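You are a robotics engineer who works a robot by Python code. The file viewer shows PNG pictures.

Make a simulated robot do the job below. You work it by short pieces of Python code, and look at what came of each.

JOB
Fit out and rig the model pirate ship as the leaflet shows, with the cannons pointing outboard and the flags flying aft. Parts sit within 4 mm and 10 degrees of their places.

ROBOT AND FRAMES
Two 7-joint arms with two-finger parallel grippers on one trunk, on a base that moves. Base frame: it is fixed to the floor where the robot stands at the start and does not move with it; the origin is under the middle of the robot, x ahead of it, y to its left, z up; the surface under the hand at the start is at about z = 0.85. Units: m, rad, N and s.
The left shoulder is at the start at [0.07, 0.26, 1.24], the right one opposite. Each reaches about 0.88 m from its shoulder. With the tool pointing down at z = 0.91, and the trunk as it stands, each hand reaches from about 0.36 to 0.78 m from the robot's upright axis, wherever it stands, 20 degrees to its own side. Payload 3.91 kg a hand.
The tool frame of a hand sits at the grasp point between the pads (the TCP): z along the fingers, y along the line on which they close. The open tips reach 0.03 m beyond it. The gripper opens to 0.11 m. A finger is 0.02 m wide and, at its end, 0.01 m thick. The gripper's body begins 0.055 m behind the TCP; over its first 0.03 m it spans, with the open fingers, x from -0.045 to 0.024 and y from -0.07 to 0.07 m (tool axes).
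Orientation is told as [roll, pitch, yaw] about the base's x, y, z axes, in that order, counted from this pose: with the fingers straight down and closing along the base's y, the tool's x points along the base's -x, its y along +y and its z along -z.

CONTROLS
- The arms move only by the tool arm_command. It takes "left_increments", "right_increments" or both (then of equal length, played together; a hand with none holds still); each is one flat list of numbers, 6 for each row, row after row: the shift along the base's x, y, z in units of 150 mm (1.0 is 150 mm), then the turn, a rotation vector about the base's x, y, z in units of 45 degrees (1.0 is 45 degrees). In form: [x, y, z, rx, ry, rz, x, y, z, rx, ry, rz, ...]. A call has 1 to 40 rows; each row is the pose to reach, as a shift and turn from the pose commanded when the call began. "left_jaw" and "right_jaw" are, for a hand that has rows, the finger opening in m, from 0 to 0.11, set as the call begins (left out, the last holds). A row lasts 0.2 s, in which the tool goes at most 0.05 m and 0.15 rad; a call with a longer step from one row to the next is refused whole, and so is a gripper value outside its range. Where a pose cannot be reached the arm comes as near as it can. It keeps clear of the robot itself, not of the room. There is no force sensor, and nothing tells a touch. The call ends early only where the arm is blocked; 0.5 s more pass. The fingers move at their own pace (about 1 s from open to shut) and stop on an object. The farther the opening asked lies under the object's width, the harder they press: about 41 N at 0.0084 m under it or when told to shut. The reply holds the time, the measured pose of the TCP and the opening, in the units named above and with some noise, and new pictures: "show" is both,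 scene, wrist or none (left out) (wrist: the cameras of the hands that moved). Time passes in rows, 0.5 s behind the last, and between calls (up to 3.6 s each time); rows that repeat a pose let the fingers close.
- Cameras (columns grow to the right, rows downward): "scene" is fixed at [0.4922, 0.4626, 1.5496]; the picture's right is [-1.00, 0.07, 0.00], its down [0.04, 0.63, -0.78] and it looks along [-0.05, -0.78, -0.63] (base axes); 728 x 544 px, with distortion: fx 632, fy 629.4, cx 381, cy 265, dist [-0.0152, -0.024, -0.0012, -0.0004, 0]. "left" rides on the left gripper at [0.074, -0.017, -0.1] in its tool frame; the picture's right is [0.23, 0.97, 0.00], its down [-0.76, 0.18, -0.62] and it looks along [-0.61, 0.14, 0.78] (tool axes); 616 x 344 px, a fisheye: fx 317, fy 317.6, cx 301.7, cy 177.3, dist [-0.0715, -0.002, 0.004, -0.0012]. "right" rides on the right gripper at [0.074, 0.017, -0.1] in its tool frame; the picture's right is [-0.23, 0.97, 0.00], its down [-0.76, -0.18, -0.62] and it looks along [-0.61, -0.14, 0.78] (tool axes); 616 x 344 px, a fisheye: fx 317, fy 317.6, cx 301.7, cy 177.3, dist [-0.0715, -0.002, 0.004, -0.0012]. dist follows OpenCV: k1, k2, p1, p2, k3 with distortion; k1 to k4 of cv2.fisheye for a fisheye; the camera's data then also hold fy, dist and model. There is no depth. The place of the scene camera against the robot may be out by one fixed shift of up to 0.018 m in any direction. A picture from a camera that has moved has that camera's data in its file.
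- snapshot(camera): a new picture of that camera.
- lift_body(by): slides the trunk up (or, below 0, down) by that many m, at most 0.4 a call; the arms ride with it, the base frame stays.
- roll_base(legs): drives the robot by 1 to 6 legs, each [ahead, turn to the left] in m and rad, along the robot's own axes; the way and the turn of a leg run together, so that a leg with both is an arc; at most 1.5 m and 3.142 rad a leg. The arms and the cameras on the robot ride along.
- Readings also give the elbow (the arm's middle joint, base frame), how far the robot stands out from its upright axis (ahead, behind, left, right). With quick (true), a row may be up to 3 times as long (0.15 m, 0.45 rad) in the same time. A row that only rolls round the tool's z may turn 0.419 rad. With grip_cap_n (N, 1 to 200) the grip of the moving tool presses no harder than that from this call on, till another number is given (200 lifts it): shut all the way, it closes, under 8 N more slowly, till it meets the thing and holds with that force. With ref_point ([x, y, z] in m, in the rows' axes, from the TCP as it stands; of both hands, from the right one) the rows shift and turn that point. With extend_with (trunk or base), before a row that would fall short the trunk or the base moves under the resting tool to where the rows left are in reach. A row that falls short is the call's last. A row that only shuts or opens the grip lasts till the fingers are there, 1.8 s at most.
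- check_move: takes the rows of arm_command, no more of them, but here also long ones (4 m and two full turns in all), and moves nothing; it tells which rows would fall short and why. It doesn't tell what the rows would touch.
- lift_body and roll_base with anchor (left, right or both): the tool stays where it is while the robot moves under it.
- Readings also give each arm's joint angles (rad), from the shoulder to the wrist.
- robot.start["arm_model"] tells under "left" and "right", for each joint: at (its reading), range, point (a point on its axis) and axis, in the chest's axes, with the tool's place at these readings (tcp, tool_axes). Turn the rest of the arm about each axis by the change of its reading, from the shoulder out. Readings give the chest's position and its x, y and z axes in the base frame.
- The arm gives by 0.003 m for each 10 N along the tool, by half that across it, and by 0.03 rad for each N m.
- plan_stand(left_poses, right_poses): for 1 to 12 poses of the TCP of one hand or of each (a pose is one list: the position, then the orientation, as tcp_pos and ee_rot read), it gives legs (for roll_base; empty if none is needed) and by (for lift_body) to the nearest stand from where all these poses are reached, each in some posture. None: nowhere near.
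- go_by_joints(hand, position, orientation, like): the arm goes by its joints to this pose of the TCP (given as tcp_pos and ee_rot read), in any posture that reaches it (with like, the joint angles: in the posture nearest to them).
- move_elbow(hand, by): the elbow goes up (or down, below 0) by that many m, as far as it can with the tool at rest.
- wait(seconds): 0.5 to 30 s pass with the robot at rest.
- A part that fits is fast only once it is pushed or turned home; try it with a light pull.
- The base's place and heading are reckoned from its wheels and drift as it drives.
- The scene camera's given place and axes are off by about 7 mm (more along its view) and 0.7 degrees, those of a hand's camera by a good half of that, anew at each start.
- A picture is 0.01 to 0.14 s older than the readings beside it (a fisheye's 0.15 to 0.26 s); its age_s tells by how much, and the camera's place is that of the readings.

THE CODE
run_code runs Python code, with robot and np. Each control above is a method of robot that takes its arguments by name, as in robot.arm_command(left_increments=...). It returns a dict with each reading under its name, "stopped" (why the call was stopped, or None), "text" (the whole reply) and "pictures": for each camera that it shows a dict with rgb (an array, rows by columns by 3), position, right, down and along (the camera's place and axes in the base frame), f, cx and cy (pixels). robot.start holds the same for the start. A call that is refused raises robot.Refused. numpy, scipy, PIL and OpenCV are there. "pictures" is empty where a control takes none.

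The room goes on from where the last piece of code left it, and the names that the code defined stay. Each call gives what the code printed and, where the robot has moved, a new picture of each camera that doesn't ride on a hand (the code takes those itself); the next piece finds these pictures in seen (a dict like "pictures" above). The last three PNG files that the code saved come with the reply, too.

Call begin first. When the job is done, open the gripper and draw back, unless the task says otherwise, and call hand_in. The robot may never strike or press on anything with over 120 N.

Request:
begin()

```text
The code runs in /workdir/runs/start0.
time_s: 0.0
left_tcp_pos: [0.3181, -0.0006, 1.1646]
left_ee_rot: [0.0, -0.002, 0.003]
left_gripper_width: 0.11
left_joint angles: [2.403, 0.019, -1.726, 2.173, -0.934, 0.592, -2.426]
left_elbow: [0.3306, 0.2349, 1.5176]
right_tcp_pos: [0.3794, -0.5069, 1.2031]
right_ee_rot: [0.0, -0.001, 0.001]
right_gripper_width: 0.1102
right_joint angles: [-0.136, 2.271, 0.229, 1.953, -1.316, 0.653, 2.173]
right_elbow: [0.1344, -0.5439, 1.4845]
trunk travel left (down, up): [-0.75, 0.19]
robot x, y, heading: [-0.0006, 0.0007, 0.0]
stands out: [0.433, 0.284, 0.323, 0.628]
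chest position: [0.0002, 0.0, 1.2401]
chest axes: [[1.0, 0.0, -0.0001], [0.0, 1.0, 0.0002], [0.0001, -0.0002, 1.0]]
at 0 s; pictures: scene
```

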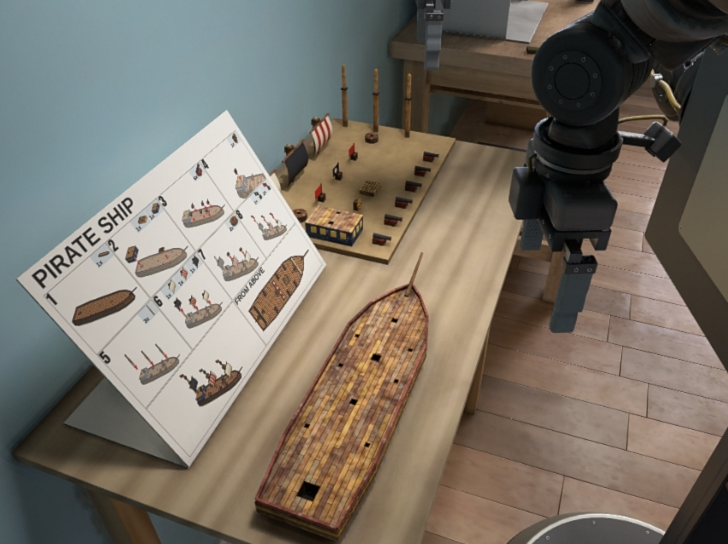

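```python
import cv2, json
from PIL import Image
print(robot.start.keys())
for k,v in robot.start.items():
    if k not in('pictures','text'): print(k, v)
def save(p,name,scale=1,crop=None):
    im=p['rgb'] if isinstance(p,dict) else p
    if crop: im=im[crop[1]:crop[3],crop[0]:crop[2]]
    im=cv2.resize(im,None,fx=scale,fy=scale,interpolation=cv2.INTER_CUBIC)
    Image.fromarray(im).save(name+'.png')
for c in ['scene','left','right']:
    r=robot.snapshot(camera=c)
    p=r['pictures'][c]
    print(c,{k:v for k,v in p.items() if k!='rgb'})
    save(p,c,2)
```

```text
dict_keys(['stopped', 'text', 'time_s', 'left_tcp_pos', 'left_ee_rot', 'left_gripper_width', 'left_joint angles', 'left_elbow', 'right_tcp_pos', 'right_ee_rot', 'right_gripper_width', 'right_joint angles', 'right_elbow', 'trunk travel left (down, up)', 'robot x, y, heading', 'stands out', 'chest position', 'chest axes', 'pictures', 'arm_model'])
stopped None
time_s 0.0
left_tcp_pos [0.3181, -0.0006, 1.1646]
left_ee_rot [0.0, -0.002, 0.003]
left_gripper_width 0.11
left_joint angles [2.403, 0.019, -1.726, 2.173, -0.934, 0.592, -2.426]
left_elbow [0.3306, 0.2349, 1.5176]
right_tcp_pos [0.3794, -0.5069, 1.2031]
right_ee_rot [0.0, -0.001, 0.001]
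right_gripper_width 0.1102
right_joint angles [-0.136, 2.271, 0.229, 1.953, -1.316, 0.653, 2.173]
right_elbow [0.1344, -0.5439, 1.4845]
trunk travel left (down, up) [-0.75, 0.19]
robot x, y, heading [-0.0006, 0.0007, 0.0]
stands out [0.433, 0.284, 0.323, 0.628]
chest position [0.0002, 0.0, 1.2401]
chest axes [[1.0, 0.0, -0.0001], [0.0, 1.0, 0.0002], [0.0001, -0.0002, 1.0]]
arm_model {'left': {'at': [2.40349, 0.0185, -1.72648, 2.17241, -0.9341, 0.59254, -2.42566], 'range': [[-1.15192, 2.96706], [-0.40143, 2.56563], [-2.56563, 2.56563], [0.03491, 2.51327], [-1.46608, 1.46608], [-2.00713, 2.00713], [-3.00197, 3.00197]], 'point': [[0.0699, 0.1881, 0.0], [0.0699, 0.2604, 0.0], [0.1462, 0.2626, 0.084], [0.3283, 0.2369, 0.2771], [0.2837, 0.0286, 0.18], [0.3164, 0.0002, 0.1157], [0.3165, 0.0002, 0.0607]], 'axis': [[0.0, -1.0, 0.0002], [-0.7398, 0.0002, 0.6728], [-0.6727, -0.0187, -0.7397], [0.7289, 0.1549, -0.6669], [-0.6265, 0.5436, -0.5586], [0.6553, 0.7554, 0.0002], [-0.0002, 0.0, 1.0]], 'slides': [False, False, False, False, False, False, False], 'tcp': [0.3165, 0.0002, -0.0743], 'tool_axes': [[-1.0, -0.0013, -0.0002], [-0.0013, 1.0, 0.0], [0.0002, 0.0, -1.0]]}, 'right': {'at': [-0.13561, 2.27085, 0.22916, 1.95267, -1.31563, 0.65275, 2.17206], 'range': [[-1.15192, 2.96706], [-0.40143, 2.56563], [-2.56563, 2.56563], [0.03491, 2.51327], [-1.46608, 1.46608], [-2.00713, 2.00713], [-3.00197, 3.00197]], 'point': [[0.0699, -0.1875, 0.0001], [0.0699, -0.2599, 0.0001], [0.0797, -0.3467, 0.0726], [0.1335, -0.5447, 0.243], [0.3527, -0.4673, 0.2154], [0.3794, -0.5062, 0.1538], [0.3794, -0.5062, 0.0988]], 'axis': [[0.0, -1.0, 0.0002], [-0.9908, 0.0, 0.1352], [0.0871, -0.7646, 0.6386], [-0.1244, 0.6277, 0.7685], [0.4492, -0.655, 0.6076], [0.8247, 0.5655, 0.0], [0.0002, -0.0003, -1.0]], 'slides':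 [False, False, False, False, False, False, False], 'tcp': [0.3794, -0.5062, -0.0362], 'tool_axes': [[-1.0, 0.0002, -0.0002], [0.0002, 1.0, -0.0003], [0.0002, -0.0003, -1.0]]}}
scene {'position': array([0.4922, 0.4626, 1.5496]), 'right': array([-0.9978,  0.0658,  0.    ]), 'down': array([ 0.0413,  0.6264, -0.7784]), 'along': array([-0.0512, -0.7767, -0.6277]), 'f': 632.0, 'cx': 381.0, 'cy': 265.0, 'fy': 629.4, 'dist': array([-0.0152, -0.024 , -0.0012, -0.0004,  0.    ]), 'model': 'radial', 'age_s': 0.015}
left {'position': array([ 0.2428, -0.0166,  1.2658]), 'right': array([-0.2266,  0.9739,  0.    ]), 'down': array([0.7614, 0.1771, 0.6237]), 'along': array([ 0.6075,  0.1413, -0.7817]), 'f': 317.0, 'cx': 301.7, 'cy': 177.3, 'fy': 317.6, 'dist': array([-0.0715, -0.002 ,  0.004 , -0.0012]), 'model': 'fisheye', 'age_s': 0.18}
right {'position': array([ 0.3062, -0.4883,  1.3032]), 'right': array([0.2269, 0.9739, 0.0016]), 'down': array([ 0.7618, -0.1786,  0.6226]), 'along': array([ 0.6067, -0.1401, -0.7825]), 'f': 317.0, 'cx': 301.7, 'cy': 177.3, 'fy': 317.6, 'dist': array([-0.0715, -0.002 ,  0.004 , -0.0012]), 'model': 'fisheye', 'age_s': 0.184}
at 0 s; pictures: scene.png, left.png, right.png
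```

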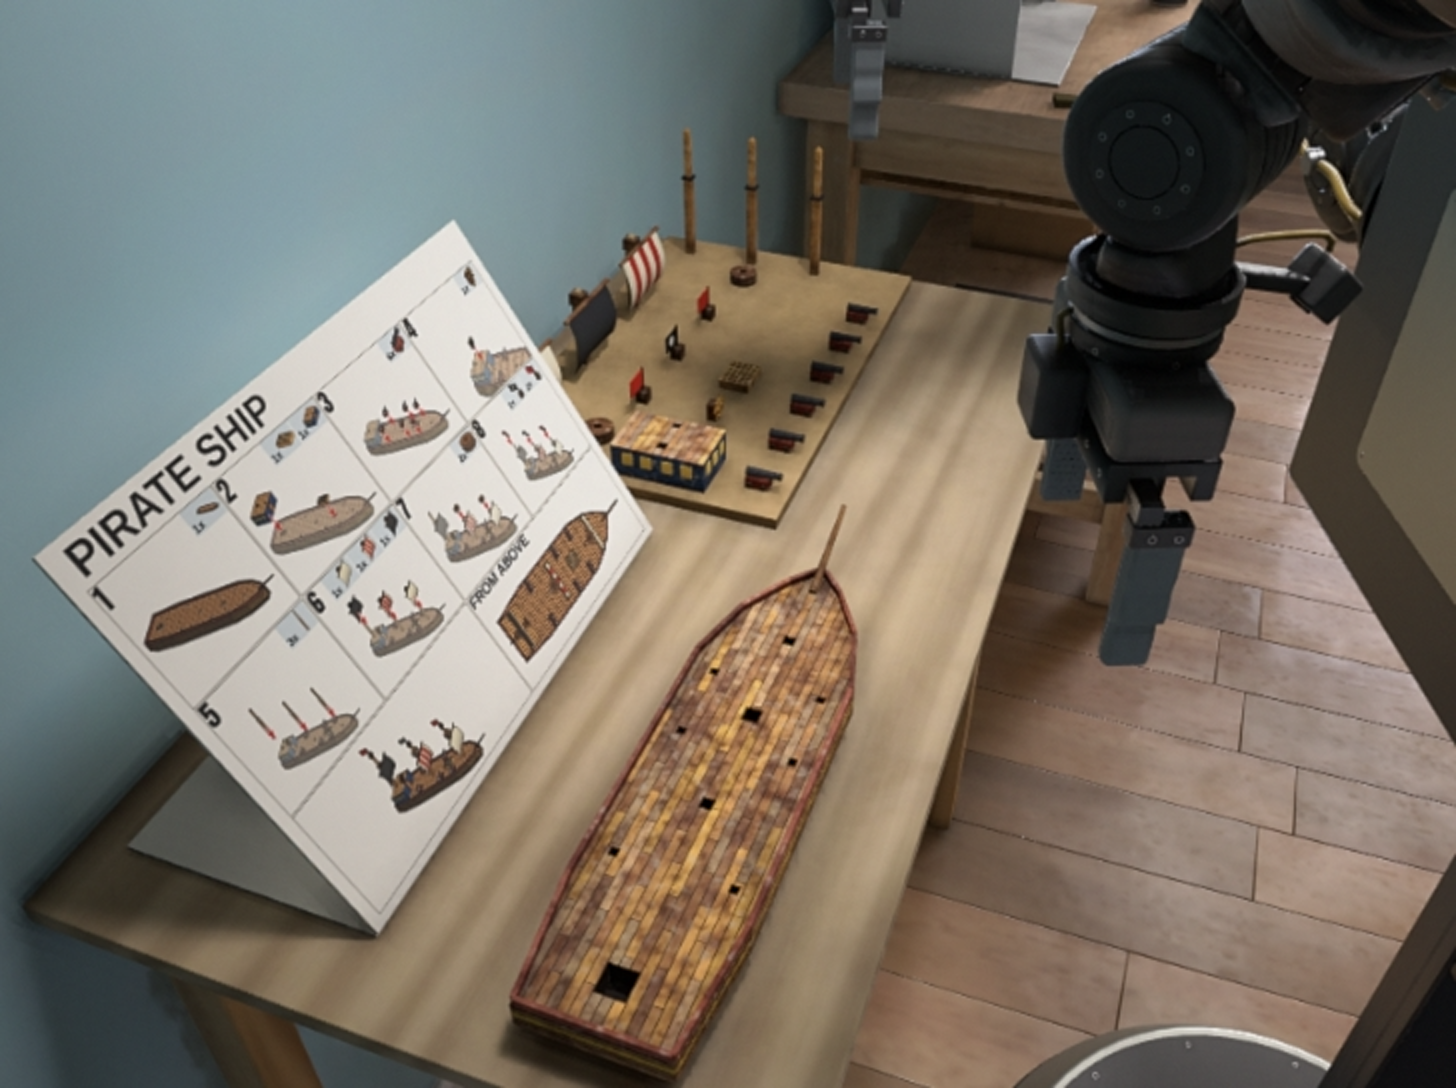

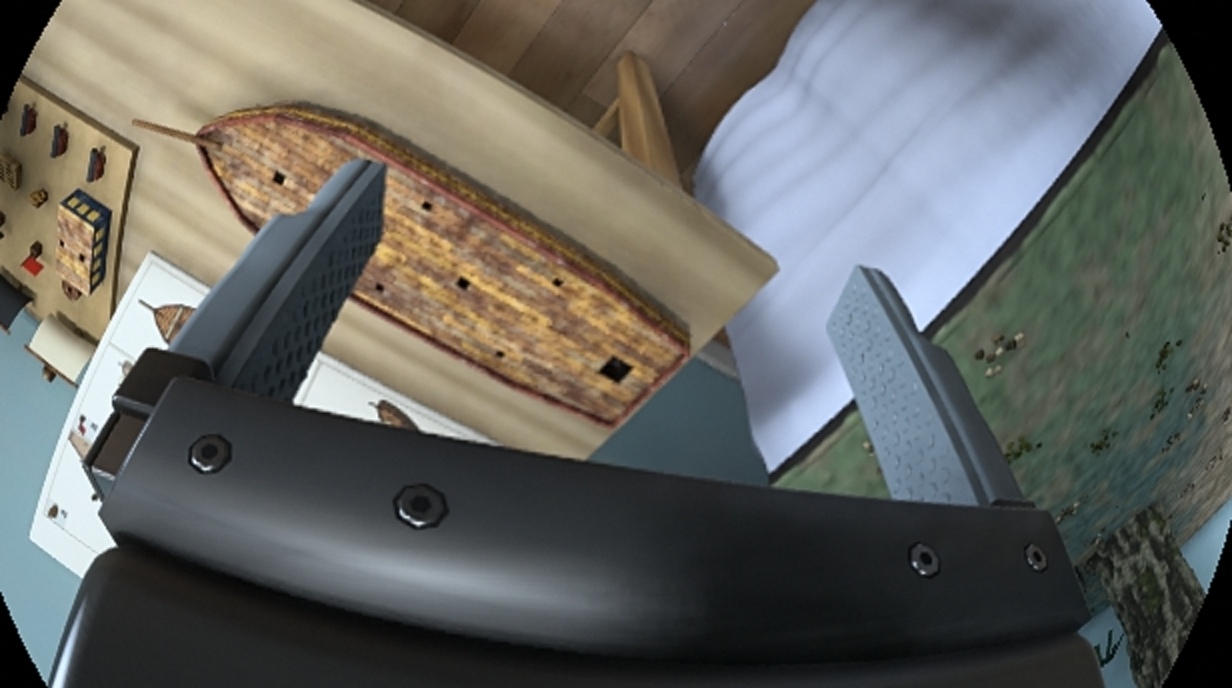

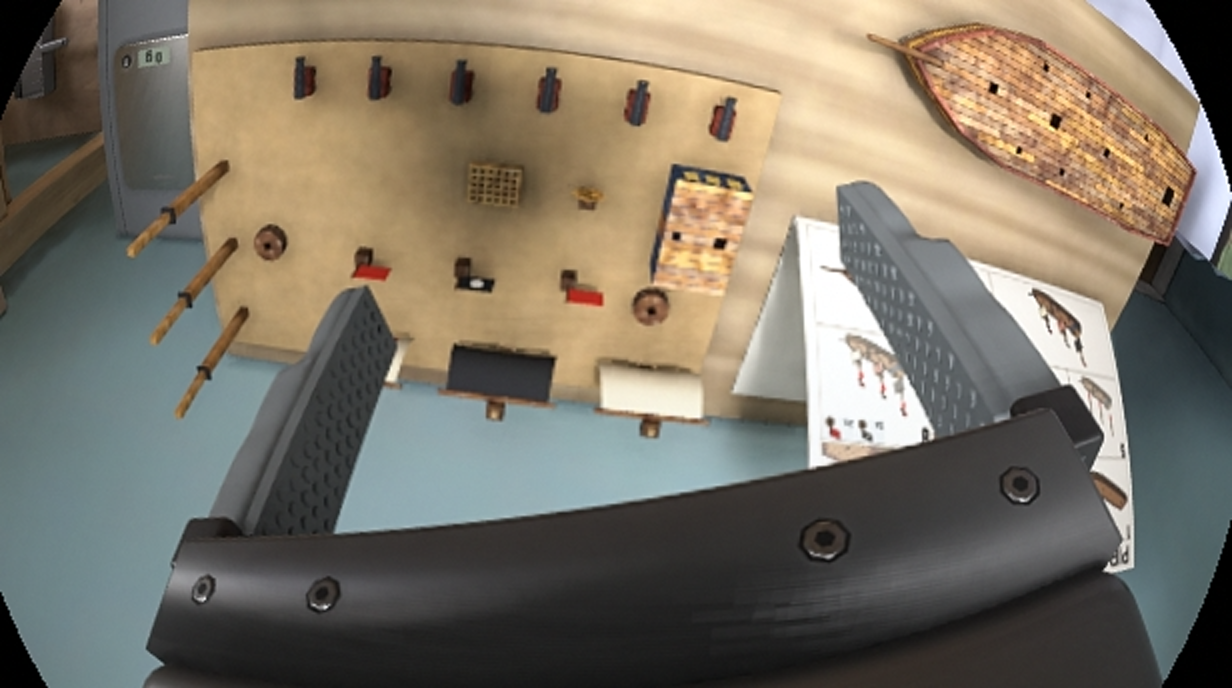

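```python
from scipy.spatial.transform import Rotation as Rot
np.set_printoptions(precision=4,suppress=True,linewidth=160)
def camR(p): return np.array([p['right'],p['down'],p['along']])
def Kmat(p): return np.array([[p['f'],0,p['cx']],[0,p['fy'],p['cy']],[0,0,1.]])
def proj(p,X):
    X=np.asarray(X,float); sh=X.shape[:-1]
    Xc=(X.reshape(-1,3)-p['position'])@camR(p).T
    d=p['dist']
    if p['model']=='fisheye':
        r=np.hypot(Xc[:,0],Xc[:,1])+1e-12; th=np.arctan2(r,Xc[:,2])
        td=th*(1+d[0]*th**2+d[1]*th**4+d[2]*th**6+d[3]*th**8)
        td=np.where(th>1.5,10,td)
        x=Xc[:,0]/r*td; y=Xc[:,1]/r*td
    else:
        a=Xc[:,0]/Xc[:,2]; b=Xc[:,1]/Xc[:,2]; r2=a*a+b*b
        k=1+d[0]*r2+d[1]*r2**2+d[4]*r2**3
        x=a*k+2*d[2]*a*b+d[3]*(r2+2*a*a); y=b*k+d[2]*(r2+2*b*b)+2*d[3]*a*b
        x=np.where(r2>1.5,10,x)
    return np.stack([p['f']*x+p['cx'],p['fy']*y+p['cy']],-1).reshape(sh+(2,))
def ray(p,uv):
    uv=np.asarray(uv,float); sh=uv.shape[:-1]; uv=uv.reshape(-1,2)
    if p['model']=='fisheye':
        x=(uv[:,0]-p['cx'])/p['f']; y=(uv[:,1]-p['cy'])/p['fy']; td=np.hypot(x,y)+1e-12; th=td.copy(); d=p['dist']
        for _ in range(30): th=td/(1+d[0]*th**2+d[1]*th**4+d[2]*th**6+d[3]*th**8)
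        v=np.stack([x/td*np.sin(th),y/td*np.sin(th),np.cos(th)],-1)
    else:
        n=cv2.undistortPoints(uv.reshape(-1,1,2),Kmat(p),np.array(p['dist'])).reshape(-1,2)
        v=np.c_[n,np.ones(len(n))]; v/=np.linalg.norm(v,axis=1)[:,None]
    return (v@camR(p)).reshape(sh+(3,))
def onz(p,uv,z):
    v=ray(p,uv); t=(z-p['position'][2])/v[...,2]
    return p['position']+v*t[...,None]
def tri(obs):
    A=np.zeros((3,3));b=np.zeros(3)
    for p,uv in obs:
        v=ray(p,uv);M=np.eye(3)-np.outer(v,v);A+=M;b+=M@p['position']
    X=np.linalg.solve(A,b)
    return X,[np.round(proj(p,X)-np.array(uv),1).tolist() for p,uv in obs]
def planeimg(p,o,ex,ey,w,h,res):
    # o = top-left 3D, ex right, ey down
    U,V=np.meshgrid(np.arange(w)*res,np.arange(h)*res)
    X=np.array(o)+U[...,None]*np.array(ex)+V[...,None]*np.array(ey)
    m=proj(p,X).astype(np.float32)
    return cv2.remap(p['rgb'],m[...,0],m[...,1],cv2.INTER_CUBIC)
def ortho(p,z,x0,x1,y0,y1,res=0.001,grid=0.05):
    # up=+x, left=+y
    w=int(round((y1-y0)/res));h=int(round((x1-x0)/res))
    im=planeimg(p,[x1,y1,z],[0,-1,0],[-1,0,0],w,h,res)
    if grid:
        for x in np.arange(np.ceil(x0/grid-1e-6),np.floor(x1/grid+1e-6)+1)*grid:
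            r=int(round((x1-x)/res)); cv2.line(im,(0,r),(12,r),(0,255,0),1); cv2.putText(im,'%.3f'%x,(14,r+4),0,0.4,(0,255,0),1)
            for y in np.arange(np.ceil(y0/grid-1e-6),np.floor(y1/grid+1e-6)+1)*grid:
                c=int(round((y1-y)/res)); cv2.drawMarker(im,(c,r),(0,255,0),cv2.MARKER_CROSS,5,1)
        for y in np.arange(np.ceil(y0/grid-1e-6),np.floor(y1/grid+1e-6)+1)*grid:
            c=int(round((y1-y)/res)); cv2.putText(im,'%.3f'%y,(c-20,12),0,0.4,(0,255,0),1)
    return im
P0={c:robot.snapshot(camera=c)['pictures'][c] for c in ['scene','left','right']}
save(ortho(P0['scene'],0.85,0.2,1.05,-0.9,0.45,0.001,0.1),'a')
save(ortho(P0['right'],0.85,0.2,1.05,-0.9,0.45,0.001,0.1),'b')
save(ortho(P0['left'],0.85,0.2,1.05,-0.9,0.45,0.001,0.1),'c')
for n,s,l in [('big',(309,491),(308,185)),('mid',(353.5,402),(232,142)),('fore',(395,320),(139,89))]:
    print(n,tri([(P0['scene'],s),(P0['left'],l)]))
print(tri([(P0['scene'],(395,320)),(P0['left'],(139,89)),(P0['right'],(497,44))]))
print('leaflet',tri([(P0['scene'],(326,263)),(P0['left'],(75,126)),(P0['right'],(398,108))]))
print('leaflet top',tri([(P0['scene'],(226,110)),(P0['left'],(15,269))]))
print('leaflet top',tri([(P0['scene'],(17,279)),(P0['right'],(567,284))]))
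print('tray',tri([(P0['scene'],(388,259)),(P0['left'],(69,74)),(P0['right'],(390,46))]))
```

```text
big (array([0.5464, 0.0621, 0.8946]), [[1.6, 1.6], [-1.2, 1.2]])
mid (array([ 0.4917, -0.0605,  0.898 ]), [[1.2, 1.3], [-1.2, 1.2]])
fore (array([ 0.4264, -0.2021,  0.9052]), [[1.0, 1.2], [-1.1, 1.2]])
(array([ 0.4327, -0.2119,  0.894 ]), [[-3.9, 2.2], [-3.5, 1.3], [1.1, -4.3]])
leaflet (array([ 0.5361, -0.3837,  0.867 ]), [[-3.0, 3.8], [-4.6, 1.9], [1.5, -4.3]])
leaflet top (array([ 0.6675, -0.4321,  1.1266]), [[-0.1, 6.9], [-3.3, 2.8]])
leaflet top (array([ 0.8366, -0.06  ,  1.1264]), [[1.3, 1.3], [-0.1, 0.9]])
tray (array([ 0.4309, -0.3846,  0.8677]), [[-3.9, 4.6], [-5.5, 2.0], [1.8, -5.3]])
at 0 s; pictures: a.png, b.png, c.png
```

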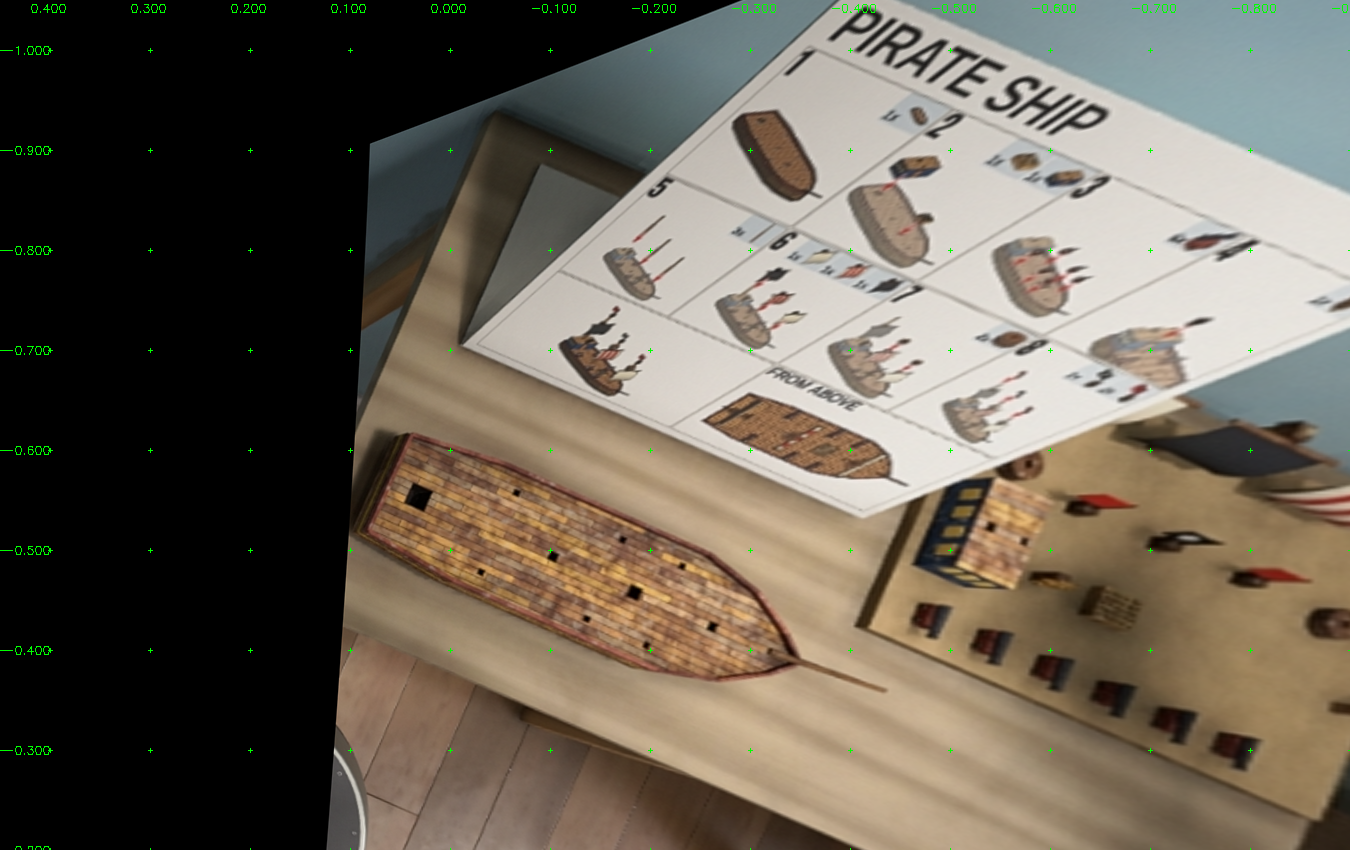

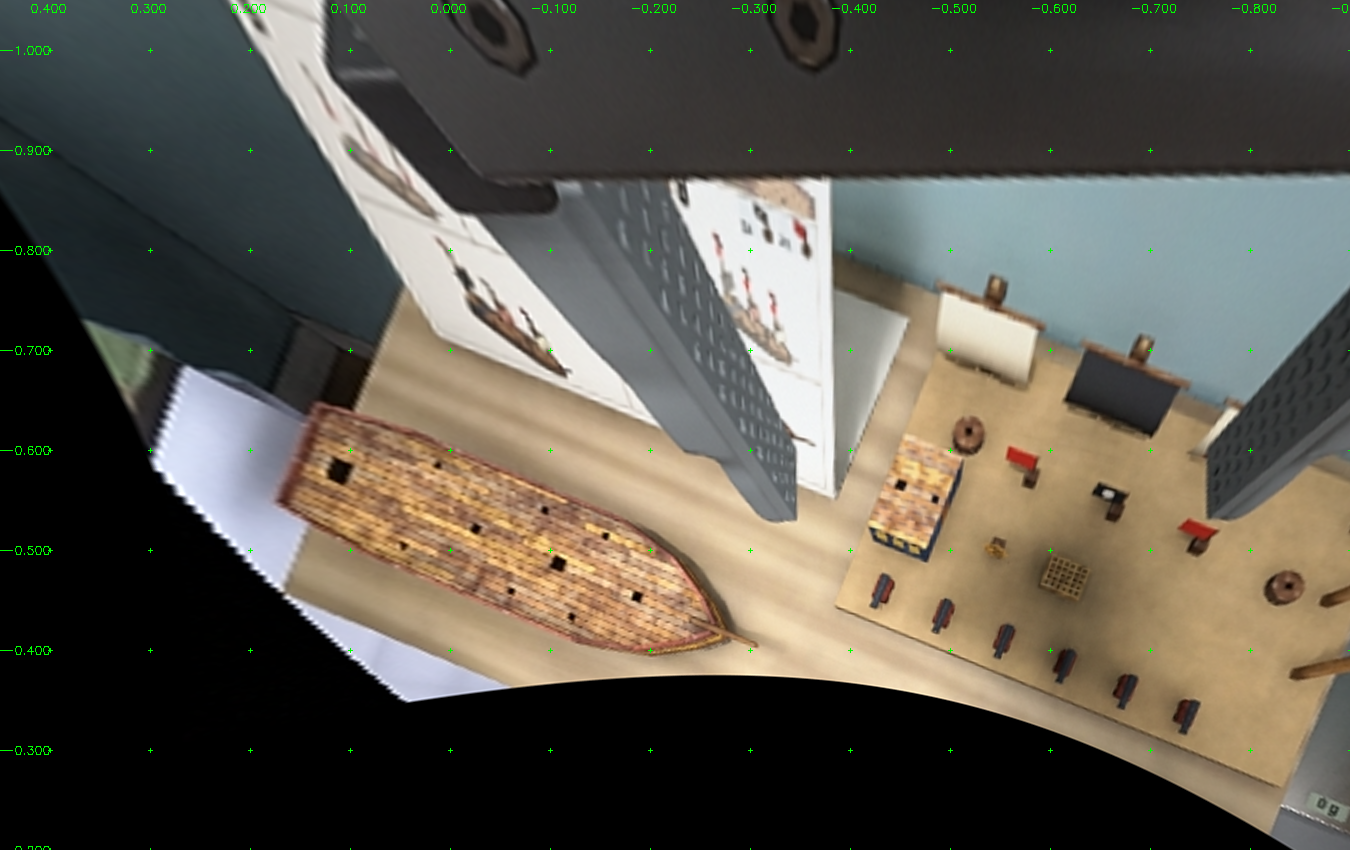

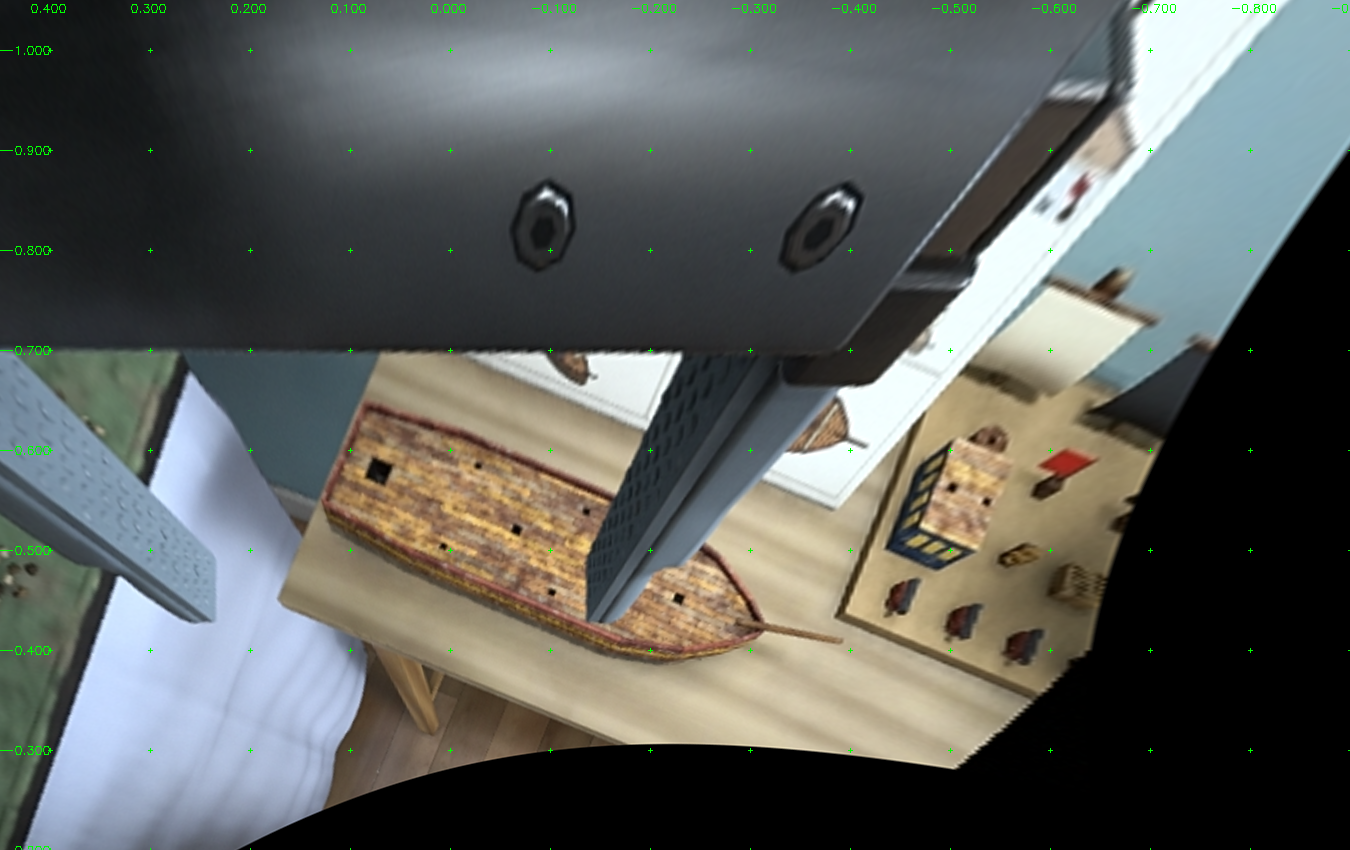

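```python
import time
t=time.time()
for i in range(6):
    r=robot.snapshot(camera='right')
    print(r.get('time_s'),r.get('right_tcp_pos'),r.get('right_ee_rot'),r.get('right_joint angles'),r['pictures']['right']['position'],r['pictures']['right']['along'])
print(time.time()-t, r.keys(), r['text'])
print([m for m in dir(robot) if not m.startswith('_')])
r=robot.wait(seconds=0.5);print(r['text'])
r=robot.wait(seconds=0.5);print(r['text'])
```

```text
None None None None [ 0.3062 -0.4883  1.3032] [ 0.6067 -0.1401 -0.7825]
None None None None [ 0.3062 -0.4883  1.3032] [ 0.6067 -0.1401 -0.7825]
None None None None [ 0.3062 -0.4883  1.3032] [ 0.6067 -0.1401 -0.7825]
None None None None [ 0.3062 -0.4883  1.3032] [ 0.6067 -0.1401 -0.7825]
None None None None [ 0.3062 -0.4883  1.3032] [ 0.6067 -0.1401 -0.7825]
None None None None [ 0.3062 -0.4883  1.3032] [ 0.6067 -0.1401 -0.7825]
5.353693246841431 dict_keys(['stopped', 'text', 'taken', 'pictures']) taken
['Refused', 'start']
time_s: 0.5
left_tcp_pos: [0.3181, -0.0007, 1.1646]
left_ee_rot: [0.0, -0.002, 0.003]
left_gripper_width: 0.11
left_joint angles: [2.403, 0.019, -1.726, 2.173, -0.934, 0.592, -2.426]
left_elbow: [0.3292, 0.2342, 1.5191]
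right_tcp_pos: [0.3794, -0.5069, 1.2031]
right_ee_rot: [0.0, -0.001, 0.001]
right_gripper_width: 0.1102
right_joint angles: [-0.136, 2.271, 0.229, 1.953, -1.316, 0.653, 2.173]
right_elbow: [0.1344, -0.5439, 1.4845]
trunk travel left (down, up): [-0.75, 0.19]
robot x, y, heading: [-0.0006, 0.0007, 0.0]
stands out: [0.433, 0.284, 0.323, 0.628]
chest position: [0.0003, 0.0, 1.2401]
chest axes: [[1.0, 0.0, -0.0001], [0.0, 1.0, 0.0002], [0.0001, -0.0002, 1.0]]
time_s: 1.0
left_tcp_pos: [0.3181, -0.0006, 1.1646]
left_ee_rot: [0.0, -0.002, 0.003]
left_gripper_width: 0.11
left_joint angles: [2.403, 0.019, -1.726, 2.173, -0.934, 0.592, -2.426]
left_elbow: [0.3312, 0.2373, 1.517]
right_tcp_pos: [0.3794, -0.5069, 1.2031]
right_ee_rot: [0.0, -0.001, 0.001]
right_gripper_width: 0.1102
right_joint angles: [-0.136, 2.271, 0.229, 1.953, -1.316, 0.653, 2.173]
right_elbow: [0.1344, -0.5439, 1.4845]
trunk travel left (down, up): [-0.75, 0.19]
robot x, y, heading: [-0.0006, 0.0007, 0.0]
stands out: [0.433, 0.284, 0.323, 0.628]
chest position: [0.0003, 0.0, 1.2401]
chest axes: [[1.0, 0.0, -0.0001], [0.0, 1.0, 0.0002], [0.0001, -0.0002, 1.0]]
at 1 s; pictures: scene
```

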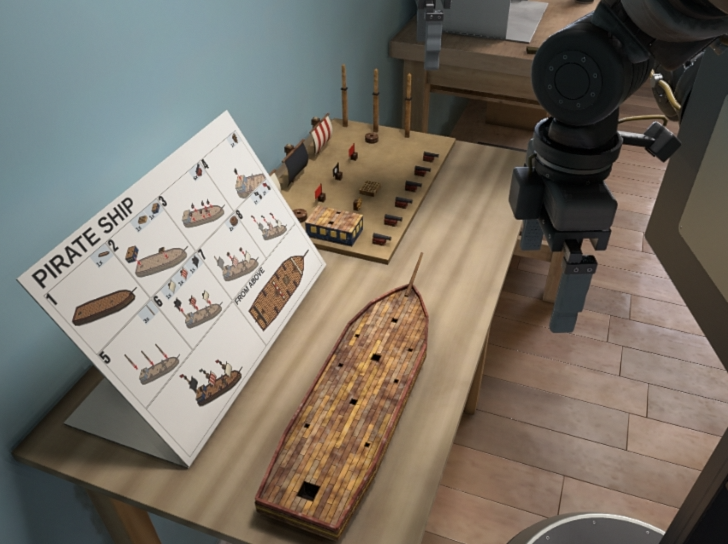

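```python
R0=np.diag([-1.,1,-1])
def Rrpy(r,p,y,deg=True): return Rot.from_euler('xyz',[r,p,y],degrees=deg).as_matrix()@R0
def rpy(R): return Rot.from_matrix(R@R0).as_euler('xyz')
def Rz(a): return Rot.from_euler('z',a,degrees=True).as_matrix()
LAST=[r]
def meas(h,r=None):
    r=r or LAST[0]
    return np.array(r[h+'_tcp_pos']),Rrpy(*r[h+'_ee_rot'],deg=False)
CMD={h:[meas(h)[0],R0.copy()] for h in['left','right']}
def mkrows(h,way,v=0.04,w=0.12,hold=0):
    p0,Rr=CMD[h]; rows=[]; pp,Rp=p0,Rr
    for (p,R) in way:
        p=np.array(p,float); R=Rp if R is None else R
        rv=Rot.from_matrix(R@Rp.T).as_rotvec()
        n=max(1,int(np.ceil(max(np.linalg.norm(p-pp)/v,np.linalg.norm(rv)/w)-1e-9)))
        for i in range(1,n+1):
            rows.append((pp+(p-pp)*i/n,Rot.from_rotvec(rv*i/n).as_matrix()@Rp))
        pp,Rp=p,R
    rows+= [rows[-1]]*hold
    return rows
def flat(h,rows):
    p0,Rr=CMD[h]; o=[]
    for p,R in rows: o+=list((p-p0)/0.15)+list(Rot.from_matrix(R@Rr.T).as_rotvec()/(np.pi/4))
    return [float(x) for x in o]
def check(h,way):
    rows=mkrows(h,way,v=0.3,w=0.8)
    return robot.check_move(**{h+'_increments':flat(h,rows)})['text']
class Stop(Exception): pass
def go(h,way,jaw=None,v=0.04,w=0.12,hold=0,quiet=False,**kw):
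    rows=mkrows(h,way,v,w,hold)
    while rows:
        ch,rows=rows[:40],rows[40:]
        a={h+'_increments':flat(h,ch)}
        if jaw is not None: a[h+'_jaw']=float(jaw)
        r=robot.arm_command(**a,**kw); LAST[0]=r
        CMD[h]=[ch[-1][0].copy(),ch[-1][1].copy()]
        p,R=meas(h)
        e=p-CMD[h][0]; er=np.degrees(Rot.from_matrix(R@CMD[h][1].T).as_rotvec())
        if not quiet: print(h,'t',r['time_s'],'pos',p,'err mm',np.round(e*1000,1),'deg',np.round(er,1),'jaw',r[h+'_gripper_width'])
        if r['stopped'] or np.linalg.norm(e)>0.008:
            print('STOPPED',r['stopped'],r['text']); CMD[h]=[p,R]; raise Stop()
    return r
def mv(h,p,R=None,**kw): return go(h,[(p,R)],**kw)
def rel(h,d,**kw): return mv(h,CMD[h][0]+np.array(d),**kw)
def snap(c):
    p=robot.snapshot(camera=c)['pictures'][c]
    if c!='scene': p['tcp']=meas(c); p['cmd']=[x.copy() for x in CMD[c]]; p['hand']=c; p['q']=LAST[0][c+'_joint angles']; p['jaw']=LAST[0][c+'_gripper_width']
    return p
# camera in tool frame
CAMT={}
for h in['left','right']:
    p=snap(h); t,R=p['tcp']; CAMT[h]=(R.T@(p['position']-t),camR(p)@R); print(h,CAMT[h])
TA=-23.0
U=Rz(TA)@[1,0,0]; V=Rz(TA)@[0,1,0]
def Rtilt(yaw,pitch=0,roll=0): return Rz(yaw)@Rrpy(roll,pitch,0)
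def campose(h,target,dist,R):
    c,M=CAMT[h]; along=R@M[2]
    return np.array(target)-along*dist-R@c
LB0=np.array([0.708,0.005,0.852]);LB1=np.array([0.548,-0.385,0.852]);LT0=np.array([0.835,-0.055,1.126])
lex=(LB1-LB0)/np.linalg.norm(LB1-LB0); ley=LB0-LT0; ley-=lex*(ley@lex); LH=np.linalg.norm(ley); ley/=LH; ln=np.cross(ley,lex); LT0=LB0-ley*LH
print(lex,ley,ln,LH)
R=Rtilt(TA+10,-20)
tp=campose('right',LT0+lex*0.21+ley*0.15,0.30,R); print(tp,(tp-LB0)@ln)
print(check('right',[(tp,R)]))
print(check('left',[([0.33,0.33,1.2],R0)]))
```

```text
left (array([ 0.0751, -0.0158, -0.1014]), array([[ 0.2236,  0.9747, -0.0004],
       [-0.7632,  0.1747, -0.6222],
       [-0.6064,  0.1395,  0.7829]]))
right (array([ 0.0731,  0.0187, -0.1002]), array([[-0.228 ,  0.9737, -0.0014],
       [-0.7622, -0.1794, -0.6218],
       [-0.6058, -0.1408,  0.7831]]))
[-0.3796 -0.9252  0.    ] [-0.4216  0.173  -0.8901] [-0.8235  0.3379  0.4557] 0.30781750379785805
[ 0.5557 -0.1603  1.082 ] 0.17433652032406968
right hand would fall short: row 2 (row 2: joint 5, 7 at its end (1 is at the shoulder); short by 0.173 m and 0.192 rad; another posture of the arm reaches the last pose; with extend_with the robot looks for a place from which the rows are in reach)
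left hand would fall short: row 2 (row 2: joint 4, 5, 7 at its end (1 is at the shoulder); short by 0.049 m and 0.0 rad; another posture of the arm reaches the last pose; with extend_with the robot looks for a place from which the rows are in reach)
at 1 s; pictures: scene
```

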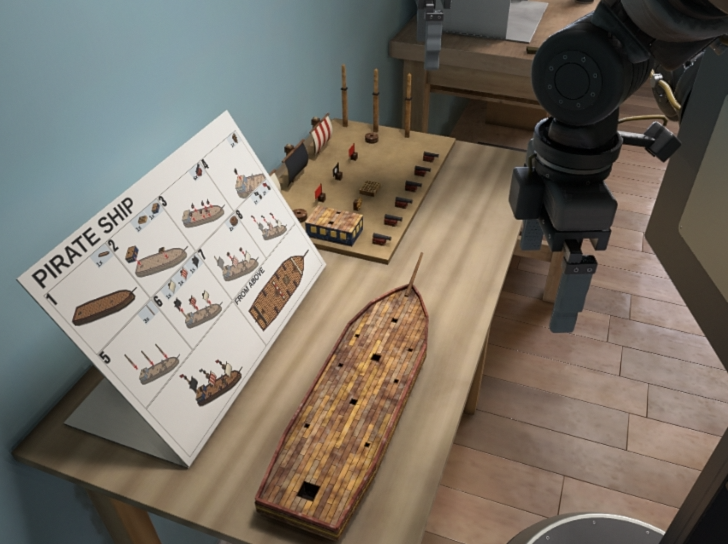

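```python
from scipy.optimize import least_squares
AM=robot.start['arm_model']
def chest(r=None):
    r=r or LAST[0]; return np.array(r['chest position']),np.array(r['chest axes']).T
def fk(h,q,ch=None,full=False):
    m=AM[h]; R=np.eye(3); t=np.zeros(3); pts=[]; axs=[]
    for i in range(7):
        a=np.array(m['axis'][i]); a=a/np.linalg.norm(a); p=np.array(m['point'][i])
        pts.append(R@p+t); axs.append(R@a)
        th=q[i]-m['at'][i]; K=np.array([[0,-a[2],a[1]],[a[2],0,-a[0]],[-a[1],a[0],0]])
        Ri=np.eye(3)+np.sin(th)*K+(1-np.cos(th))*K@K
        t=t+R@(p-Ri@p); R=R@Ri
    c,C=ch or chest()
    P=C@(R@np.array(m['tcp'])+t)+c; RR=C@R@np.array(m['tool_axes']).T
    if full: return P,RR,np.array(pts)@C.T+c,np.array(axs)@C.T
    return P,RR
def ik(h,p,R,q0,ch=None,wm=1.0,it=80):
    rg=np.array(AM[h]['range']); mid=rg.mean(1); half=(rg[:,1]-rg[:,0])/2
    q=np.clip(np.array(q0,float),rg[:,0],rg[:,1])
    for k in range(it):
        P,RR,pts,axs=fk(h,q,ch,True)
        e=np.r_[p-P,0.3*Rot.from_matrix(R@RR.T).as_rotvec()]
        J=np.r_[np.cross(axs,P-pts).T,0.3*axs.T]
        Jp=J.T@np.linalg.inv(J@J.T+1e-4*np.eye(6))
        s=(q-mid)/half
        g=-wm*0.3*s**5/half if k<it-10 else 0*s
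        dq=Jp@e+(np.eye(7)-np.linalg.pinv(J)@J)@g
        dq*=min(1,0.3/(np.abs(dq).max()+1e-9))
        q=np.clip(q+dq,rg[:,0],rg[:,1])
    P,RR=fk(h,q,ch)
    err=np.linalg.norm(np.r_[p-P,0.3*Rot.from_matrix(R@RR.T).as_rotvec()])
    return q,err,np.minimum(q-rg[:,0],rg[:,1]-q).min()
def ikall(h,p,R,n=25,ch=None):
    rg=np.array(AM[h]['range']); out=[]; rs=np.random.RandomState(0)
    for i in range(n):
        q,e,m=ik(h,np.array(p),R,rs.uniform(rg[:,0],rg[:,1]),ch)
        if e<1e-3 and not any(np.abs(q-o[0]).max()<0.4 for o in out): out.append((q,m,fk(h,q,ch,True)[2][3]))
    return sorted(out,key=lambda o:-o[1])
for name,p in [('stern',[0.55,0.06,0.93]),('bow',[0.43,-0.2,0.93]),('can',[0.4,-0.55,0.89]),('mast',[0.38,-0.82,1.0]),('sail',[0.68,-0.52,0.96])]:
    for yaw in [-23,157]:
        print(name,yaw)
        for o in ikall('right',p,Rtilt(yaw),14): print('   ',np.round(o[0],2),round(o[1],2),np.round(o[2],2))
```

```text
stern -23
    [ 1.77 -0.3  -2.22  1.15 -0.97  0.45 -2.79] 0.11 [ 0.42 -0.13  1.29]
stern 157
    [ 1.7  -0.27 -2.07  1.09 -1.14  0.35  0.23] 0.13 [ 0.43 -0.13  1.27]
bow -23
    [ 1.81  0.46 -2.12  2.14 -1.09 -0.05 -2.71] 0.29 [ 0.41 -0.41  1.31]
bow 157
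    [ 1.8   0.47 -2.1   2.14 -1.1  -0.05  0.43] 0.36 [ 0.41 -0.41  1.3 ]
can -23
    [-0.94  2.07  0.21  1.82 -0.74  0.1   2.56] 0.21 [ 0.24 -0.59  1.32]
    [ 1.44  1.34 -1.72  1.75 -1.3  -0.08  2.38] 0.16 [ 0.19 -0.62  1.22]
can 157
    [1.75 0.19 2.12 1.8  0.96 0.05 0.02] 0.44 [ 0.43 -0.36  1.29]
    [-0.93  2.11  0.14  1.82 -0.68  0.12 -0.56] 0.22 [ 0.25 -0.58  1.33]
    [ 1.56  1.33 -1.87  1.76 -1.26 -0.06 -0.75] 0.2 [ 0.19 -0.62  1.23]
mast -23
    [ 1.1   1.12  0.59  0.25 -1.25 -1.74  0.45] 0.22 [ 0.22 -0.61  1.2 ]
    [-0.95  2.1  -0.22  0.86 -0.57  0.95  2.04] 0.21 [ 0.24 -0.59  1.32]
    [ 1.89  1.01  2.26  0.54  1.12  0.89 -2.87] 0.13 [ 0.25 -0.59  1.28]
mast 157
    [2.   0.95 2.28 0.74 0.88 0.91 0.03] 0.29 [ 0.26 -0.58  1.3 ]
    [-0.93  2.12 -0.29  0.89 -0.46  0.96 -1.02] 0.22 [ 0.24 -0.59  1.33]
    [ 1.21  0.94  0.11  0.27  1.25 -1.76  1.37] 0.22 [ 0.29 -0.57  1.19]
    [ 1.11  1.12  0.57  0.24 -1.25 -1.72 -2.68] 0.21 [ 0.21 -0.61  1.2 ]
sail -23
    [ 1.14  0.4   0.29  0.58 -0.51 -1.78  0.43] 0.23 [ 0.4  -0.41  1.12]
    [ 1.13  0.35  0.06  0.62  0.42 -1.79 -0.36] 0.21 [ 0.4  -0.39  1.12]
sail 157
    [ 1.26  0.32  0.04  0.35  0.77 -1.65  2.46] 0.32 [ 0.42 -0.38  1.16]
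    [ 1.25  0.45  0.21  0.35 -0.77 -1.65 -2.46] 0.31 [ 0.4  -0.43  1.16]
at 1 s; pictures: none, as the robot has not moved
```

```python
def uv(u,v,z): return U*u+V*v+np.array([0,0,z])
def touv(p): p=np.array(p); return np.array([p@U,p@V,p[2]])
keys=[('stern',uv(.478,.27,.93)),('sternhi',uv(.478,.27,1.18)),('bow',uv(.43,0,.91)),('bowhi',uv(.478,-.02,1.13)),('can',uv(.59,-.55,.88)),('flag',uv(.75,-.45,.89)),('mast',uv(.8,-.63,1.0)),('sail',uv(.85,-.24,.96))]
for dz in [-0.15,0.1,0.19]:
    ch=(np.array([0,0,1.24+dz]),np.eye(3))
    print('dz',dz)
    for name,p in keys:
        for o in ikall('right',p,Rtilt(157),8,ch)[:3]: print('   ',name,np.round(o[0],2),round(o[1],2),np.round(o[2],2))
```

```text
dz -0.15
    stern [ 2.06 -0.27 -2.11  1.21 -1.09  0.67  0.34] 0.14 [ 0.39 -0.13  1.24]
    bow [ 2.15  0.41 -2.02  2.32 -1.08  0.26  0.68] 0.2 [ 0.38 -0.39  1.27]
    bowhi [ 2.66  0.42 -2.13  1.93 -1.2   0.89  0.22] 0.26 [ 0.25 -0.39  1.4 ]
    can [ 2.15  0.63  1.91  1.44  0.92  0.54 -0.2 ] 0.55 [ 0.32 -0.51  1.24]
    can [-0.28  2.08 -0.44  1.45 -0.86  0.56 -1.12] 0.49 [ 0.15 -0.6   1.25]
    flag [1.98 0.65 2.3  0.8  0.98 0.89 0.36] 0.26 [ 0.34 -0.51  1.19]
    flag [ 1.44  0.9   0.27  0.11 -1.4  -1.74 -2.26] 0.07 [ 0.3  -0.56  1.09]
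    sail [ 1.54  0.42 -0.06  0.26  0.3  -1.81  2.83] 0.17 [ 0.42 -0.41  1.11]
    sail [ 1.54  0.47  0.08  0.25 -0.31 -1.81 -2.91] 0.09 [ 0.41 -0.43  1.11]
dz 0.1
    stern [ 1.44 -0.31 -2.03  0.86 -1.16  0.18  0.06] 0.09 [ 0.42 -0.12  1.28]
    stern [ 0.61 -0.37 -0.5   1.13  0.08 -1.83 -2.2 ] 0.04 [ 0.29 -0.11  1.07]
    stern [ 0.61 -0.39 -0.36  1.11 -0.35 -1.83 -1.89] 0.01 [ 0.29 -0.11  1.07]
    sternhi [ 2.06 -0.27 -2.11  1.21 -1.09  0.67  0.34] 0.14 [ 0.39 -0.13  1.49]
    bowhi [ 2.07  0.5  -2.08  2.21 -1.11  0.2   0.47] 0.31 [ 0.38 -0.42  1.49]
    can [ 0.78  1.34 -1.33  1.01 -1.02  0.13 -1.49] 0.44 [ 0.16 -0.62  1.26]
    can [1.28 0.7  2.15 0.96 1.13 0.03 0.24] 0.33 [ 0.33 -0.52  1.25]
    can [ 0.33  0.55  0.76  1.09  0.79 -1.77  1.86] 0.24 [ 0.19 -0.48  1.05]
    flag [ 0.87  0.6   0.52  0.39  0.39 -1.38  2.39] 0.35 [ 0.32 -0.49  1.17]
dz 0.19
    stern [ 0.74 -0.32 -0.47  0.67 -0.76 -1.42 -1.43] 0.08 [ 0.33 -0.13  1.19]
    sternhi [ 1.85 -0.26 -2.08  1.18 -1.12  0.47  0.31] 0.14 [ 0.42 -0.14  1.52]
    bow [ 0.    0.   -0.28  1.83  0.   -1.83 -2.47] 0.18 [ 0.1  -0.25  1.05]
    bowhi [ 1.83  0.49 -2.1   2.14 -1.11 -0.02  0.42] 0.36 [ 0.41 -0.41  1.5 ]
    can [ 0.76  1.12 -1.61  0.68 -0.78  0.33 -1.46] 0.65 [ 0.2  -0.59  1.29]
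    can [ 0.52  0.53  1.04  0.67  0.8  -1.29  1.65] 0.63 [ 0.24 -0.48  1.17]
    can [ 0.31  0.52  0.99  0.87 -0.01 -1.46  2.48] 0.53 [ 0.18 -0.47  1.13]
at 1 s; pictures: none, as the robot has not moved
```

```python
def lview(h,a,b,dist,R):
    tp=campose(h,LT0+lex*a+ley*b,dist,R); tip=tp+R[:,2]*0.03
    return tp,(tip-LB0)@ln
for yaw in [-36,-50]:
  for pitch in [0,-15]:
    R=Rtilt(yaw,pitch)
    for a,b in [(0.1,0.1),(0.3,0.1),(0.1,0.22),(0.3,0.22)]:
        tp,cl=lview('left',a,b,0.21,R)
        print(yaw,pitch,a,b,tp,round(cl,3),check('left',[(tp,R)])[:150])
```

```text
-36 0 0.1 0.1 [ 0.7075 -0.1037  1.1   ] 0.063 left hand would fall short: row 1, 2 (row 1: the arm would meet the robot's body; short by 0.02 m and 0.035 rad; no clear posture reaches the last pos
-36 0 0.3 0.1 [ 0.6316 -0.2888  1.1   ] 0.063 left hand would fall short: row 1, 2 (row 1: the arm would meet the robot's body; short by 0.055 m and 0.087 rad; no clear posture reaches the last po
-36 0 0.1 0.22 [ 0.6569 -0.083   0.9932] 0.063 left hand would fall short: row 2 (row 2: the arm would meet the robot's body; short by 0.193 m and 0.332 rad; no clear posture reaches the last pose 
-36 0 0.3 0.22 [ 0.581  -0.268   0.9932] 0.063 left hand would fall short: row 1, 2 (row 1: the arm would meet the robot's body; short by 0.029 m and 0.052 rad; no clear posture reaches the last po
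-36 -15 0.1 0.1 [ 0.6957 -0.0952  1.0844] 0.062 left hand would fall short: row 2 (row 2: the arm would meet the robot's body; short by 0.194 m and 0.349 rad; the last pose is in reach with the trun
-36 -15 0.3 0.1 [ 0.6198 -0.2802  1.0844] 0.062 left hand would fall short: row 1, 2 (row 1: the arm would meet the robot's body; short by 0.029 m and 0.052 rad; no clear posture reaches the last po
-36 -15 0.1 0.22 [ 0.6451 -0.0744  0.9776] 0.062 left hand would fall short: row 2 (row 2: the arm would meet the robot's body; short by 0.17 m and 0.314 rad; another posture of the arm reaches the l
-36 -15 0.3 0.22 [ 0.5692 -0.2594  0.9776] 0.062 left hand would fall short: row 2 (row 2: the arm would meet the robot's body; short by 0.206 m and 0.349 rad; no clear posture reaches the last pose 
-50 0 0.1 0.1 [ 0.7138 -0.0922  1.1   ] 0.062 left hand would fall short: row 1, 2 (row 1: the arm would meet the robot's body; short by 0.039 m and 0.087 rad; no clear posture reaches the last po
-50 0 0.3 0.1 [ 0.6378 -0.2772  1.1   ] 0.062 left hand would fall short: row 1, 2 (row 1: the arm would meet the robot's body; short by 0.065 m and 0.14 rad; no clear posture reaches the last pos
-50 0 0.1 0.22 [ 0.6632 -0.0714  0.9932] 0.062 left hand would fall short: row 1, 2 (row 1: the arm would meet the robot's body; short by 0.031 m and 0.07 rad; no clear posture reaches the last pos
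-50 0 0.3 0.22 [ 0.5873 -0.2564  0.9932] 0.062 left hand would fall short: row 1, 2 (row 1: the arm would meet the robot's body; short by 0.045 m and 0.087 rad; no clear posture reaches the last po
-50 -15 0.1 0.1 [ 0.7044 -0.081   1.0844] 0.06 left hand would fall short: row 1, 2 (row 1: the arm would meet the robot's body; short by 0.022 m and 0.052 rad; another posture of the arm reaches t
-50 -15 0.3 0.1 [ 0.6285 -0.2661  1.0844] 0.06 left hand would fall short: row 1, 2 (row 1: the arm would meet the robot's body; short by 0.04 m and 0.087 rad; no clear posture reaches the last pos
-50 -15 0.1 0.22 [ 0.6538 -0.0603  0.9776] 0.06 left hand would fall short: row 1, 2 (row 1: the arm would meet the robot's body; short by 0.016 m and 0.035 rad; another posture of the arm reaches t
-50 -15 0.3 0.22 [ 0.5779 -0.2453  0.9776] 0.06 left hand would fall short: row 1, 2 (row 1: the arm would meet the robot's body; short by 0.021 m and 0.052 rad; no clear posture reaches the last po
at 1 s; pictures: scene
```

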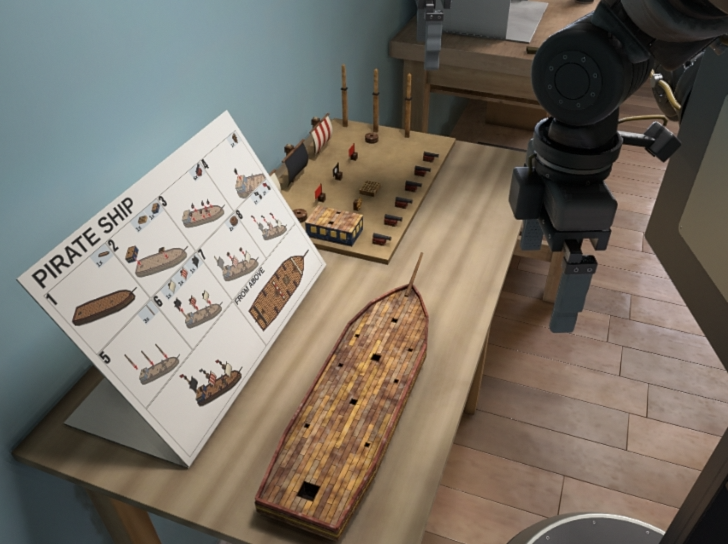

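```python
for p,yaw in [([0.36,0.25,1.12],-60),([0.36,0.25,1.12],60),([0.36,0.35,1.1],-90),([0.36,0.35,1.1],90),([0.33,0.2,1.12],-60)]:
    R=Rtilt(yaw)
    print(p,yaw,check('left',[(p,R)]),ik('left',np.array(p),R,LAST[0]['left_joint angles']))
```

```text
[0.36, 0.25, 1.12] -60 left hand would fall short: row 1, 2 (row 1: joint 5, 7 at its end (1 is at the shoulder); short by 0.011 m and 0.052 rad; another posture of the arm reaches the last pose; with extend_with the robot looks for a place from which the rows are in reach) (array([ 2.1532,  0.7296, -1.6942,  2.4881, -1.3825,  0.4732, -3.002 ]), np.float64(0.29422822033038937), np.float64(0.0))
[0.36, 0.25, 1.12] 60 every row is in reach (array([ 2.3673,  0.6785, -2.0187,  2.4746, -1.1447,  0.438 , -1.9133]), np.float64(9.193836484330605e-17), np.float64(0.0386470731778048))
[0.36, 0.35, 1.1] -90 left hand would fall short: row 1, 2 (row 1: joint 7 at its end (1 is at the shoulder); short by 0.067 m and 0.297 rad; another posture of the arm reaches the last pose; with extend_with the robot looks for a place from which the rows are in reach) (array([ 2.248 ,  1.0098, -1.9134,  2.4552, -1.4537,  0.4048, -3.002 ]), np.float64(0.5619553242461242), np.float64(0.0))
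[0.36, 0.35, 1.1] 90 every row is in reach (array([ 2.4315,  0.9556, -2.1925,  2.4444, -1.2909,  0.3853, -1.7495]), np.float64(2.5319270912850136e-16), np.float64(0.06890160143212842))
[0.33, 0.2, 1.12] -60 left hand would fall short: row 2 (row 2: joint 7 at its end (1 is at the shoulder); short by 0.1 m and 0.506 rad; the last pose is in reach with the trunk moved by -0.05 m; with extend_with the robot looks for a place from which the rows are in reach) (array([ 2.0896,  0.5792, -1.5361,  2.5133, -1.3547,  0.5064, -3.002 ]), np.float64(0.22635542066817627), np.float64(0.0))
at 1 s; pictures: scene
```

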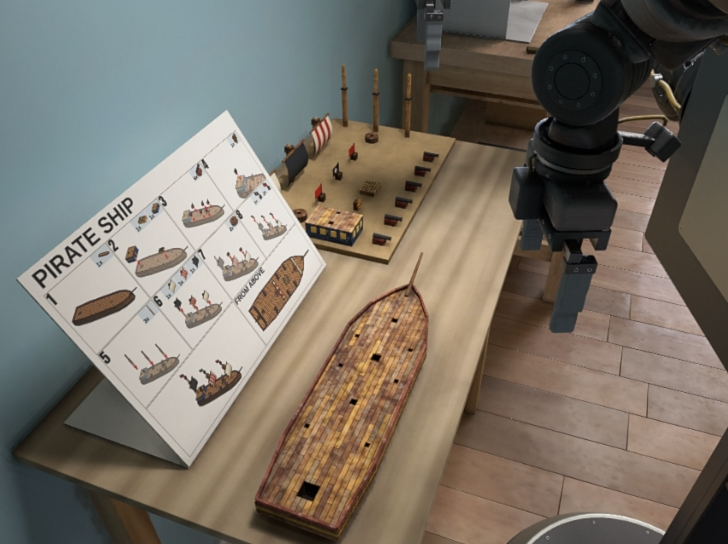

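```python
r=mv('left',[0.36,0.35,1.12],Rtilt(90))
print(r['text'])
save(snap('left'),'a',2)
```

```text
left t 5.1 pos [0.3582 0.3504 1.122 ] err mm [-1.8  0.4  2. ] deg [ 0.3  0.1 -0. ] jaw 0.11
time_s: 5.1
left_tcp_pos: [0.3582, 0.3504, 1.122]
left_ee_rot: [0.001, -0.006, 1.57]
left_gripper_width: 0.11
left_joint angles: [2.48, 0.956, -2.159, 2.436, -1.328, 0.461, -1.758]
left_elbow: [0.2321, 0.5532, 1.4168]
right_tcp_pos: [0.3795, -0.5071, 1.2029]
right_ee_rot: [0.0, -0.001, 0.001]
right_gripper_width: 0.1102
right_joint angles: [-0.136, 2.271, 0.229, 1.953, -1.316, 0.653, 2.173]
right_elbow: [0.1344, -0.5439, 1.4845]
left joints allow a turn about the tool's z of: [1.222, -4.712]
trunk travel left (down, up): [-0.75, 0.19]
robot x, y, heading: [-0.0006, 0.0007, 0.0]
stands out: [0.433, 0.284, 0.631, 0.628]
chest position: [0.0003, -0.0001, 1.2403]
chest axes: [[1.0, 0.0, -0.0002], [0.0, 1.0, 0.0004], [0.0002, -0.0004, 1.0]]
at 5 s; pictures: scene, a.png
```

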